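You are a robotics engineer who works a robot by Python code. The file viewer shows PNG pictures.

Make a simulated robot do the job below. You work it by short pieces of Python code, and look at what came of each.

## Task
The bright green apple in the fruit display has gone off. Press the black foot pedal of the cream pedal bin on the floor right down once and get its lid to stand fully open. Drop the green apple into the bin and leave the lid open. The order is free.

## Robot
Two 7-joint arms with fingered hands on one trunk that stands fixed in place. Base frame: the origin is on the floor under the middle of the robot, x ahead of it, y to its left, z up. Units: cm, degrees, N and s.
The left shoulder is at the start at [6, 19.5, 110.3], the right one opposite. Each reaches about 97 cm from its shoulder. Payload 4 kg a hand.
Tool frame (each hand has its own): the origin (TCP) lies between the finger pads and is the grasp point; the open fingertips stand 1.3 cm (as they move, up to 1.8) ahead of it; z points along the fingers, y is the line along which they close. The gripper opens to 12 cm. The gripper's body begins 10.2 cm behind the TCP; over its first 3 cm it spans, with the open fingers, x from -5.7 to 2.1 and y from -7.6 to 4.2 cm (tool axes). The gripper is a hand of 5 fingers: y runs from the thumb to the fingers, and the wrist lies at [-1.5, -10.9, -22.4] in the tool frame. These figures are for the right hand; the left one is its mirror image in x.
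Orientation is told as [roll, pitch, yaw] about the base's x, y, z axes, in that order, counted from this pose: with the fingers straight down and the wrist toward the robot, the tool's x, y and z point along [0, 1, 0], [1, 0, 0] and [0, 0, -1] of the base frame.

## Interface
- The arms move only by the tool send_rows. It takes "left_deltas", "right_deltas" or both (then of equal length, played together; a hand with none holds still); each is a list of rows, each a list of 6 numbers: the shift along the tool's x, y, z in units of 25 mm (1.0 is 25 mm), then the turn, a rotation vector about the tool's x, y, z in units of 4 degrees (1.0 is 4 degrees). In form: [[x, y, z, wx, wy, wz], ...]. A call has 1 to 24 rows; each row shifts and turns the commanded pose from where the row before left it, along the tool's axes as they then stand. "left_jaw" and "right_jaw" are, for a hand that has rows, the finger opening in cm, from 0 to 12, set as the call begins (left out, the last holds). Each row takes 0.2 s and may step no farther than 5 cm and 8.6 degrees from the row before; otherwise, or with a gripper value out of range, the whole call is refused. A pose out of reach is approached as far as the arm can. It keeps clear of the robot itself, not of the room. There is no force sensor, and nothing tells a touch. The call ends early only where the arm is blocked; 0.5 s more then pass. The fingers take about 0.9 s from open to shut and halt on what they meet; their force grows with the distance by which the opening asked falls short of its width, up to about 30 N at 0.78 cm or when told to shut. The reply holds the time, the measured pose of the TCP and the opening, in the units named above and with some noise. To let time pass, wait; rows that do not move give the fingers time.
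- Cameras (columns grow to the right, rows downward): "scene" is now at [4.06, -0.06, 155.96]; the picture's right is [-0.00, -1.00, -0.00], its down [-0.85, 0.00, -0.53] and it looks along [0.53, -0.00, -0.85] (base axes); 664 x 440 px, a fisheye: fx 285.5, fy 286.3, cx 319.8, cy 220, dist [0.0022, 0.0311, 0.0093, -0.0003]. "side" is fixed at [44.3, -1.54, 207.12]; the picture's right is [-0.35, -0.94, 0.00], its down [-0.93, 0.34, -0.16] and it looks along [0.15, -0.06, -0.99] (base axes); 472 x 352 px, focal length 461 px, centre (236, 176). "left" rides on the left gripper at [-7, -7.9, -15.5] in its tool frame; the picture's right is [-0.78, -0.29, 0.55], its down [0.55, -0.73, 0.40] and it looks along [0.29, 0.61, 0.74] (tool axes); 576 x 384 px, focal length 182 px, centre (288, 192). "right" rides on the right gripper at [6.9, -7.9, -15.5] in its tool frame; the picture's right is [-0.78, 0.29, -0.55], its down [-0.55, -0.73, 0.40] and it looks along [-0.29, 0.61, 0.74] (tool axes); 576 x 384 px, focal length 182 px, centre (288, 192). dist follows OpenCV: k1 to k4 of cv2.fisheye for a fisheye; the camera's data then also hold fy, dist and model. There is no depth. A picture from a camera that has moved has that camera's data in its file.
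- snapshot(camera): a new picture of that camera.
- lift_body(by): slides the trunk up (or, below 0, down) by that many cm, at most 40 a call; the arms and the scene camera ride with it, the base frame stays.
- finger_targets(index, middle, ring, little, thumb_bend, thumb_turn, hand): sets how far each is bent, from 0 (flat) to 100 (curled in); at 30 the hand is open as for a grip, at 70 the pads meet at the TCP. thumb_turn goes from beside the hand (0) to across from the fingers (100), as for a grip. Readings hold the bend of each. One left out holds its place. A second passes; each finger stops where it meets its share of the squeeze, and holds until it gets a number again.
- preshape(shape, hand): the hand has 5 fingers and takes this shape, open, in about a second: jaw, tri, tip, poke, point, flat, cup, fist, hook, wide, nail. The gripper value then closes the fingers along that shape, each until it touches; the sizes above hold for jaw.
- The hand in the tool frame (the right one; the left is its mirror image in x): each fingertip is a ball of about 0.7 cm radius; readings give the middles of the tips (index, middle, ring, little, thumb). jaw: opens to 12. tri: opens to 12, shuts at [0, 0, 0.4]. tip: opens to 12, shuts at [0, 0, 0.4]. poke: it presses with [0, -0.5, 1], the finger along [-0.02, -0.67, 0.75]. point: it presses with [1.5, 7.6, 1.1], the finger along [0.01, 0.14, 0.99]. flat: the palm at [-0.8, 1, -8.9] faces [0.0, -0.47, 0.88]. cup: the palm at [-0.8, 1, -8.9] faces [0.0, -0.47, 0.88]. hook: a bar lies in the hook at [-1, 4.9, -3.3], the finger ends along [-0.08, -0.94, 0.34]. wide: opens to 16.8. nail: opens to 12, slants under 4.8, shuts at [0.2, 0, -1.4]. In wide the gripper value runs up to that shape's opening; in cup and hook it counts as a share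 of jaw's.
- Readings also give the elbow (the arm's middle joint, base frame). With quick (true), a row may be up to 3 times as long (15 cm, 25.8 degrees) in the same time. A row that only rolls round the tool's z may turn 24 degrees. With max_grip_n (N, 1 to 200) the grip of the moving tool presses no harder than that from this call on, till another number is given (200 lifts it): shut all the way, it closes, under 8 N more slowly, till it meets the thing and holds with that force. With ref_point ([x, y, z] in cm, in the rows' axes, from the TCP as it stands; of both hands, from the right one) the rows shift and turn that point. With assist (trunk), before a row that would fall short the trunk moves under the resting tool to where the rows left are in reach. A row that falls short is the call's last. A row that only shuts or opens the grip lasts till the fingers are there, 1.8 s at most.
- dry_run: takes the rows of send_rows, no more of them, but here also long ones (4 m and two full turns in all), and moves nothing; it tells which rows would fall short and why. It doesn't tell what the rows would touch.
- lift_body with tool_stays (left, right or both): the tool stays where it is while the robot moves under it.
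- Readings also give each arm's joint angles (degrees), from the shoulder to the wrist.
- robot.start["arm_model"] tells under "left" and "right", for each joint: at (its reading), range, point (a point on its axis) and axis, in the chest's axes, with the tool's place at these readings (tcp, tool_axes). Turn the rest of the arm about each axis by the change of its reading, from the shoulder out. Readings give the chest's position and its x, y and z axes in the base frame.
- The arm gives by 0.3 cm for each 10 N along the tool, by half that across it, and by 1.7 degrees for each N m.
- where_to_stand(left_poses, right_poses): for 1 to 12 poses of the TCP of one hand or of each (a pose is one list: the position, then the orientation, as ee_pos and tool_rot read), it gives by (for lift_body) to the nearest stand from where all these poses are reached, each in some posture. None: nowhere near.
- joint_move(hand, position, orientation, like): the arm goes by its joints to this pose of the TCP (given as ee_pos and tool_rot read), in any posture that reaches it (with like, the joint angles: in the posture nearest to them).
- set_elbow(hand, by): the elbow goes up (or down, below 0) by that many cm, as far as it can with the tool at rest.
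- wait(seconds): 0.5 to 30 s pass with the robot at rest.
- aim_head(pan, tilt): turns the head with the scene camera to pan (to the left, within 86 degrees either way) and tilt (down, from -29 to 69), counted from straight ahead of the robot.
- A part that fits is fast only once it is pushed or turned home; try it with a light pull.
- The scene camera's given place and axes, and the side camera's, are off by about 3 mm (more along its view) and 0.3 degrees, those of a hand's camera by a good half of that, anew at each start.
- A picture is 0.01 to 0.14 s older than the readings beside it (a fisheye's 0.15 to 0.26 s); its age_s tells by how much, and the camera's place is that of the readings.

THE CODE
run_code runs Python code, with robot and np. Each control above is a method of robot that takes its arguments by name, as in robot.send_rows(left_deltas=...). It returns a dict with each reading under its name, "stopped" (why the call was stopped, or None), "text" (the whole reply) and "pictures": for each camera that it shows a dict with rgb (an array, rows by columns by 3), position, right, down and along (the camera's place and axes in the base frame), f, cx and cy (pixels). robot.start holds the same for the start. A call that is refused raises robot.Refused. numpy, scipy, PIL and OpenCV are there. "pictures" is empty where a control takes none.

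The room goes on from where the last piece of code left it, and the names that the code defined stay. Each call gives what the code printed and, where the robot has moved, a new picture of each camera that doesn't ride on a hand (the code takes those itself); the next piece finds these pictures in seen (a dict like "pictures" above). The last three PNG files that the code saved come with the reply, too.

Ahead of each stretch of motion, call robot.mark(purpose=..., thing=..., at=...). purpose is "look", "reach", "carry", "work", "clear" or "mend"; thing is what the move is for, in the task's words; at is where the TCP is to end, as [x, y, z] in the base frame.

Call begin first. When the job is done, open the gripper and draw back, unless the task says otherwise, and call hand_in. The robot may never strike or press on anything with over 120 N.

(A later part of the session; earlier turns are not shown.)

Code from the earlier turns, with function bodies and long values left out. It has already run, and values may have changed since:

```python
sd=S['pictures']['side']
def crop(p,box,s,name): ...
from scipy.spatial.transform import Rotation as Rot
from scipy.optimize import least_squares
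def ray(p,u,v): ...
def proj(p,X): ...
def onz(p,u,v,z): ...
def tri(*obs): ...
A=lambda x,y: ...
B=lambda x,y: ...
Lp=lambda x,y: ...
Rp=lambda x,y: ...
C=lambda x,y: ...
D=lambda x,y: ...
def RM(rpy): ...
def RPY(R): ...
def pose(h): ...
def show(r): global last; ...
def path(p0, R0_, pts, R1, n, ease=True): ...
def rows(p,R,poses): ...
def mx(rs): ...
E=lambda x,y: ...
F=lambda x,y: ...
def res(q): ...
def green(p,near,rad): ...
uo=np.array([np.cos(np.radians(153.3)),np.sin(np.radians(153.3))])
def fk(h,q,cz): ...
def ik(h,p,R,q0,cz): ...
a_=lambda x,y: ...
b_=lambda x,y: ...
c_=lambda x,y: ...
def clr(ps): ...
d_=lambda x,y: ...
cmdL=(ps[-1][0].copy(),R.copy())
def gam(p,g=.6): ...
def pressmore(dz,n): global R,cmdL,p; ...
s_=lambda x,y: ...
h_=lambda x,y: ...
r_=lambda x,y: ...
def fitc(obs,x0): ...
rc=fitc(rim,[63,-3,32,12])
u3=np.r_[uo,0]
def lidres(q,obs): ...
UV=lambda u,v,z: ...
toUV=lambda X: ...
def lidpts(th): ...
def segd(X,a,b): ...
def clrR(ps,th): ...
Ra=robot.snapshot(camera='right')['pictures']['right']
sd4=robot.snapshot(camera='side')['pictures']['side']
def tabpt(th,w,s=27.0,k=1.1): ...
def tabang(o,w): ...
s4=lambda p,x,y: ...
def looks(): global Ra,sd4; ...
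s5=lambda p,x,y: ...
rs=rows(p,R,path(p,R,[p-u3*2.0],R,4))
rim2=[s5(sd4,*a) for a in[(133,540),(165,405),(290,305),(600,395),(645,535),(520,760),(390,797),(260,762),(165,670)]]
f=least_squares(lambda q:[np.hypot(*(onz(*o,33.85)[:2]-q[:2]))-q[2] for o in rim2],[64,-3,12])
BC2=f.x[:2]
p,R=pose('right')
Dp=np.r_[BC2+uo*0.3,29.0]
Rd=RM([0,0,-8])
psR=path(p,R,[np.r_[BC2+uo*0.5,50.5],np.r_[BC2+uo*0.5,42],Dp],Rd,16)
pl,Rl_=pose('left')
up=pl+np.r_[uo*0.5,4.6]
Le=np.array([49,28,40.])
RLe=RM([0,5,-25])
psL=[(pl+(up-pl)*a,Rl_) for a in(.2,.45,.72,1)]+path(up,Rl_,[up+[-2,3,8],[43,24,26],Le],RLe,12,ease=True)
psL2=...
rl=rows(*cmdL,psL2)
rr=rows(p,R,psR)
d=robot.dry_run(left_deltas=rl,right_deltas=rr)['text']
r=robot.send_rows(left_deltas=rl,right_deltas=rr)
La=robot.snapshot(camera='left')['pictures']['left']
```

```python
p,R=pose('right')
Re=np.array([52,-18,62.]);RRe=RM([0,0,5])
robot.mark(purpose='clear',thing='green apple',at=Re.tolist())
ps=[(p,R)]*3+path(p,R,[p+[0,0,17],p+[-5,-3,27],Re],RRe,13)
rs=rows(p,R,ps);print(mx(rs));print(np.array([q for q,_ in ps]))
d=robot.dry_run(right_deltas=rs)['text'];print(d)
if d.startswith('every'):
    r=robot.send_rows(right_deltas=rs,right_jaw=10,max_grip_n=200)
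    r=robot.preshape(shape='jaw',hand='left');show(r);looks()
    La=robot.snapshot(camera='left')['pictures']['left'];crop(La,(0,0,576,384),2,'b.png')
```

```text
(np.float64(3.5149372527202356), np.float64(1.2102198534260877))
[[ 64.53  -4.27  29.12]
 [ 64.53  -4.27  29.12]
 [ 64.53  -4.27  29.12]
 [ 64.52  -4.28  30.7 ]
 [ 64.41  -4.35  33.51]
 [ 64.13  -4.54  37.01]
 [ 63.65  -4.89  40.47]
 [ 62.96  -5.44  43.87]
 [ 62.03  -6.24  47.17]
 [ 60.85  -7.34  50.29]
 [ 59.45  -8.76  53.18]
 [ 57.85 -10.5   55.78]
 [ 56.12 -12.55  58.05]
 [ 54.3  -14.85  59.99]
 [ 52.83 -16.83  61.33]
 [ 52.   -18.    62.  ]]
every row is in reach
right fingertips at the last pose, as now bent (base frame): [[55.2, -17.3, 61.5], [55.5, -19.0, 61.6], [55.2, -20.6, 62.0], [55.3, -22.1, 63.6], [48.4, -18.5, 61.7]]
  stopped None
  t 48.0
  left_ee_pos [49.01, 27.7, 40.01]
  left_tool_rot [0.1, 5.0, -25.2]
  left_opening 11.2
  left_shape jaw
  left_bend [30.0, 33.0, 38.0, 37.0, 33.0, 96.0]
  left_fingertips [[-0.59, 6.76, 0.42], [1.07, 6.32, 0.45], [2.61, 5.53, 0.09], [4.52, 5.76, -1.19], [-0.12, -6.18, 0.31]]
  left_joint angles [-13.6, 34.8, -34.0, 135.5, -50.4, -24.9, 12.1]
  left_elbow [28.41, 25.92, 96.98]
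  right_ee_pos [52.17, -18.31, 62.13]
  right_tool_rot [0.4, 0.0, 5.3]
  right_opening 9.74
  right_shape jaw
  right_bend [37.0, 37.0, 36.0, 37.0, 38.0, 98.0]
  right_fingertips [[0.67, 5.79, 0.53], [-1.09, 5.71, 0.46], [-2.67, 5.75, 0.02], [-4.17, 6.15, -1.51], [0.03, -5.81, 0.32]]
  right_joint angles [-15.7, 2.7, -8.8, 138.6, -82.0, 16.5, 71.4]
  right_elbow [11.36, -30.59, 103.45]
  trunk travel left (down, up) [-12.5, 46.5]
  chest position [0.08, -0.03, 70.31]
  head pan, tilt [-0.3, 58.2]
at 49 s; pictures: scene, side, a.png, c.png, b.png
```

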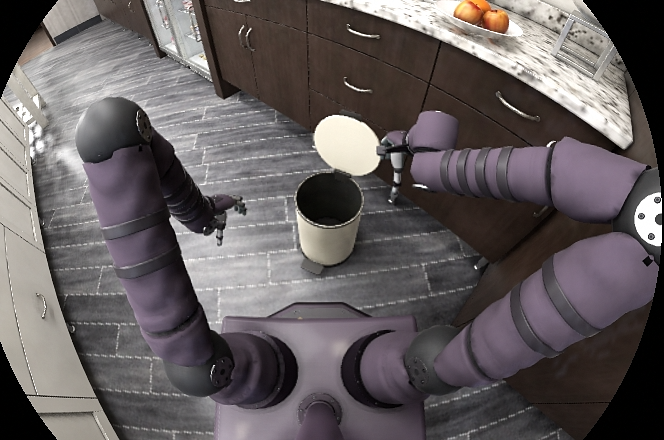

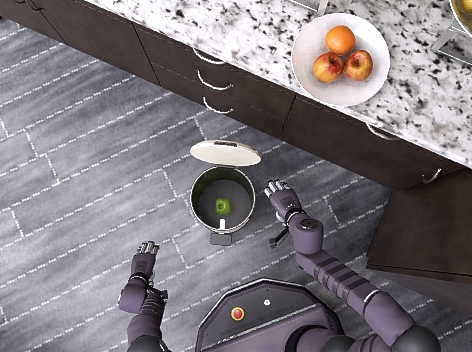

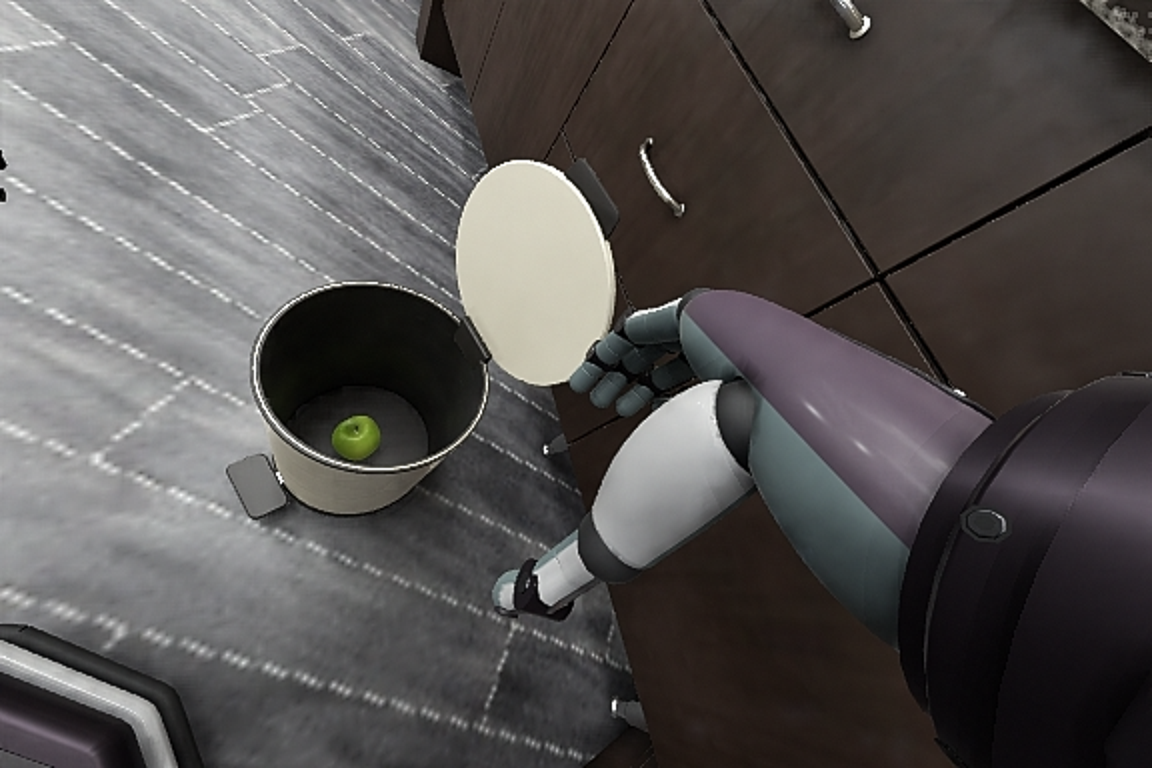

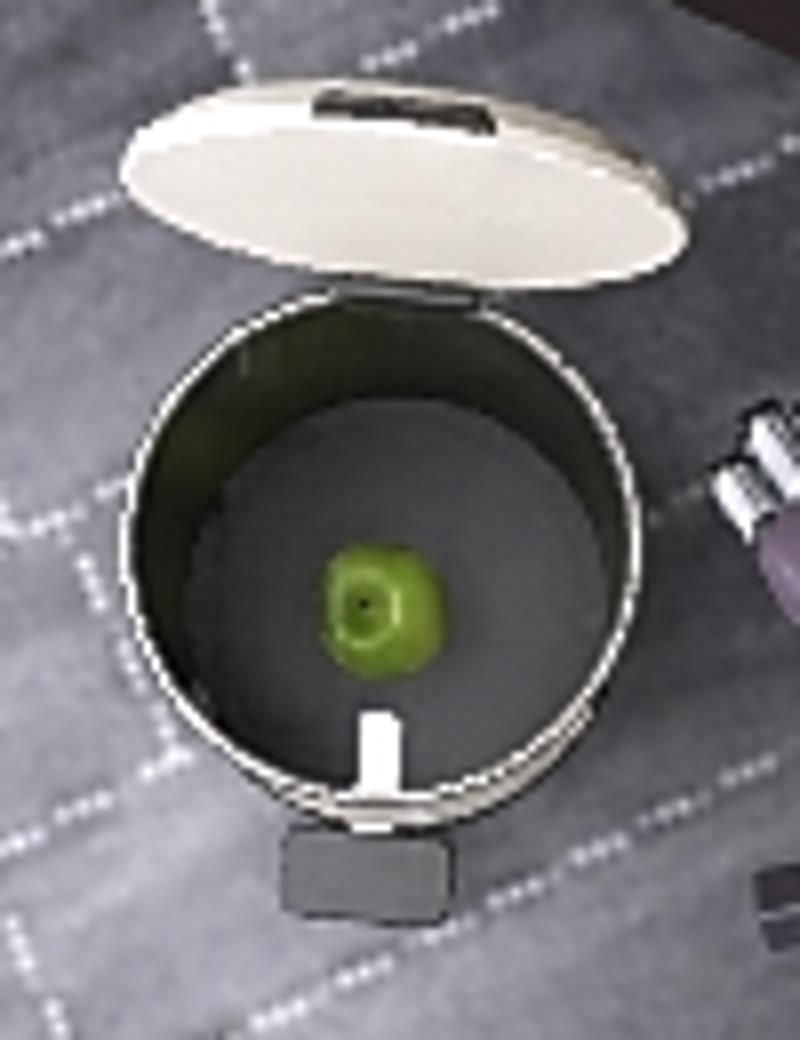

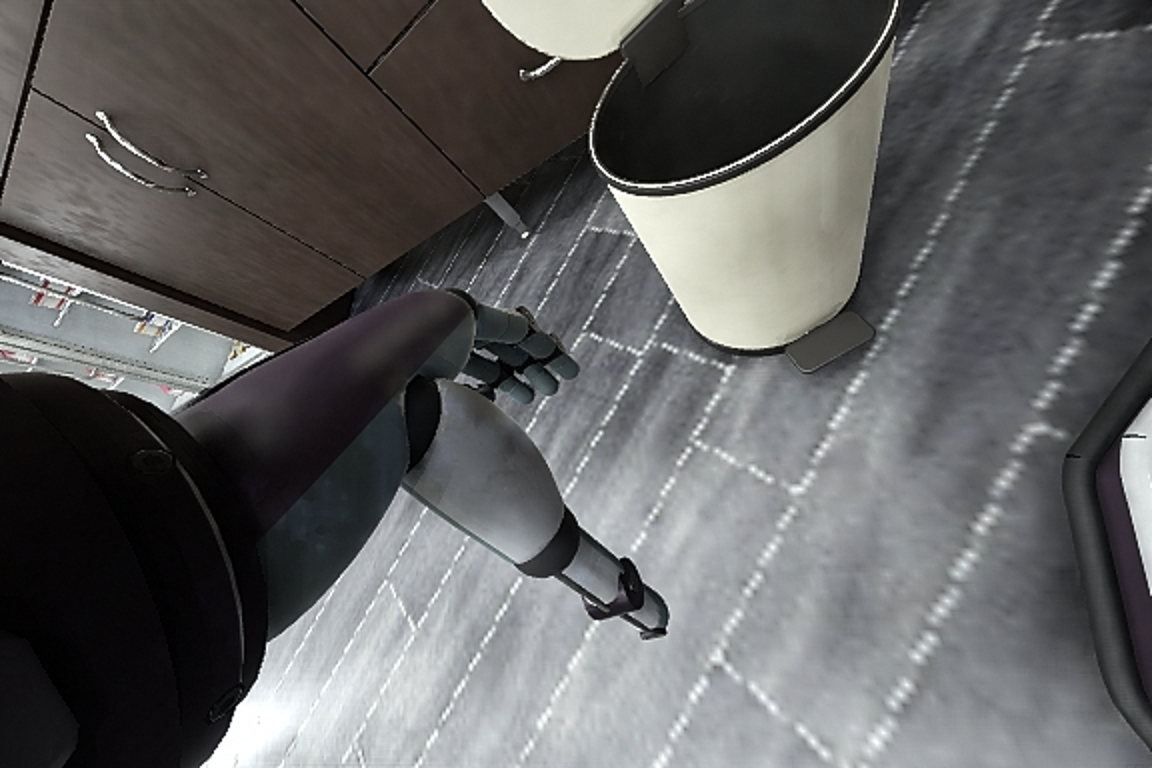

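```python
rim3=[s5(sd4,*a) for a in[(125,545),(160,410),(290,305),(590,395),(637,545),(520,770),(390,803),(255,767),(158,675)]]+[(Ra,x/2-.5,y/2-.5) for x,y in[(255,365),(370,284),(487,385),(385,469),(290,440),(450,445),(300,300)]]
c=fitc(rim3,[64,-3,34,12]);print(c,'shift',np.hypot(*(c[0][:2]-rc[0][:2])))
BC=c[0][:2]+np.array([.12,0])
print('lid',tabang(s5(sd4,313,100),-3.4),tabang(s5(sd4,496,118),3.4))
a=np.hstack([np.asarray(sd['rgb'])[0:120,280:400],np.asarray(sd4['rgb'])[0:120,280:400]]);crop({'rgb':a},(0,0,240,120),6,'a.png')
```

```text
(array([64.68, -3.5 , 33.5 , 12.2 ]), np.float64(0.35834532940297237)) shift 1.6844071150629745
lid (np.float64(92.25), np.float64(0.7)) (np.float64(92.5), np.float64(1.4))
at 49 s; pictures: a.png
```

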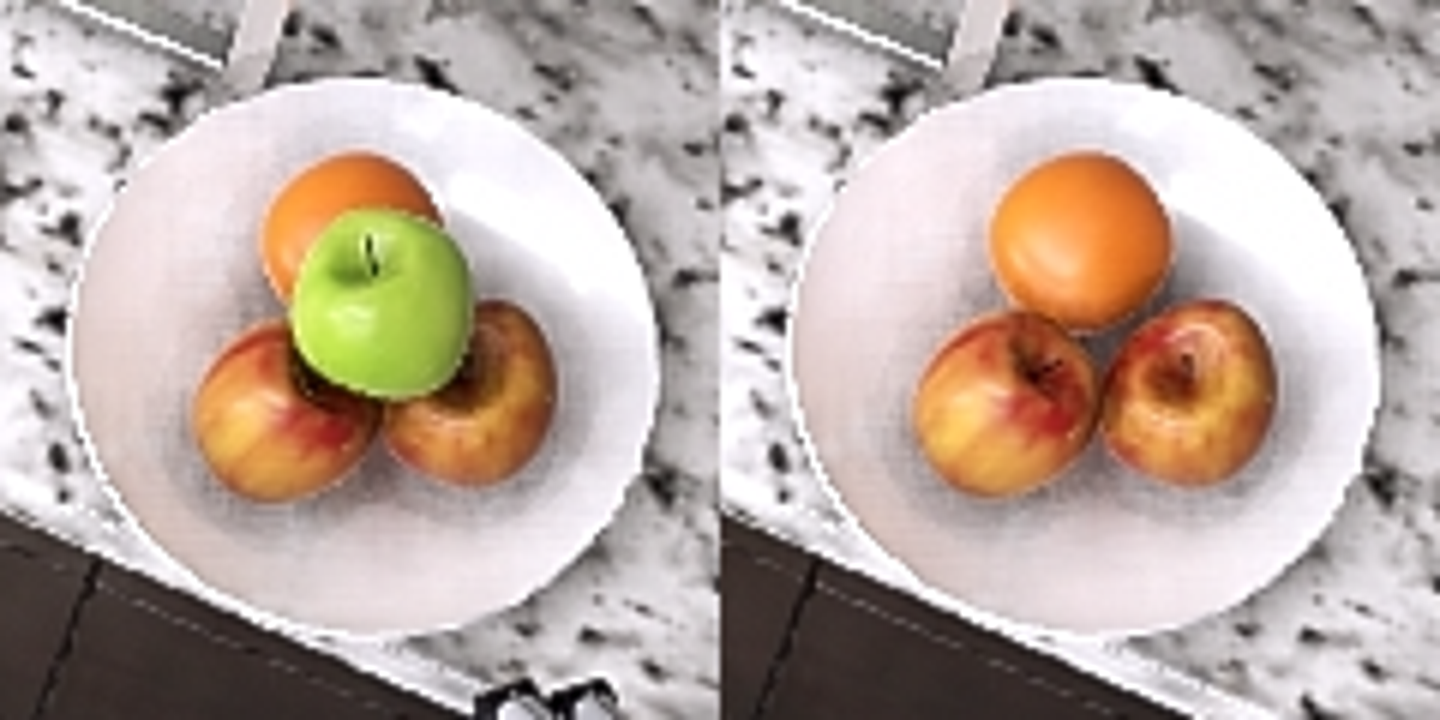

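Request:
hand_in()

```text
Handed in.
```

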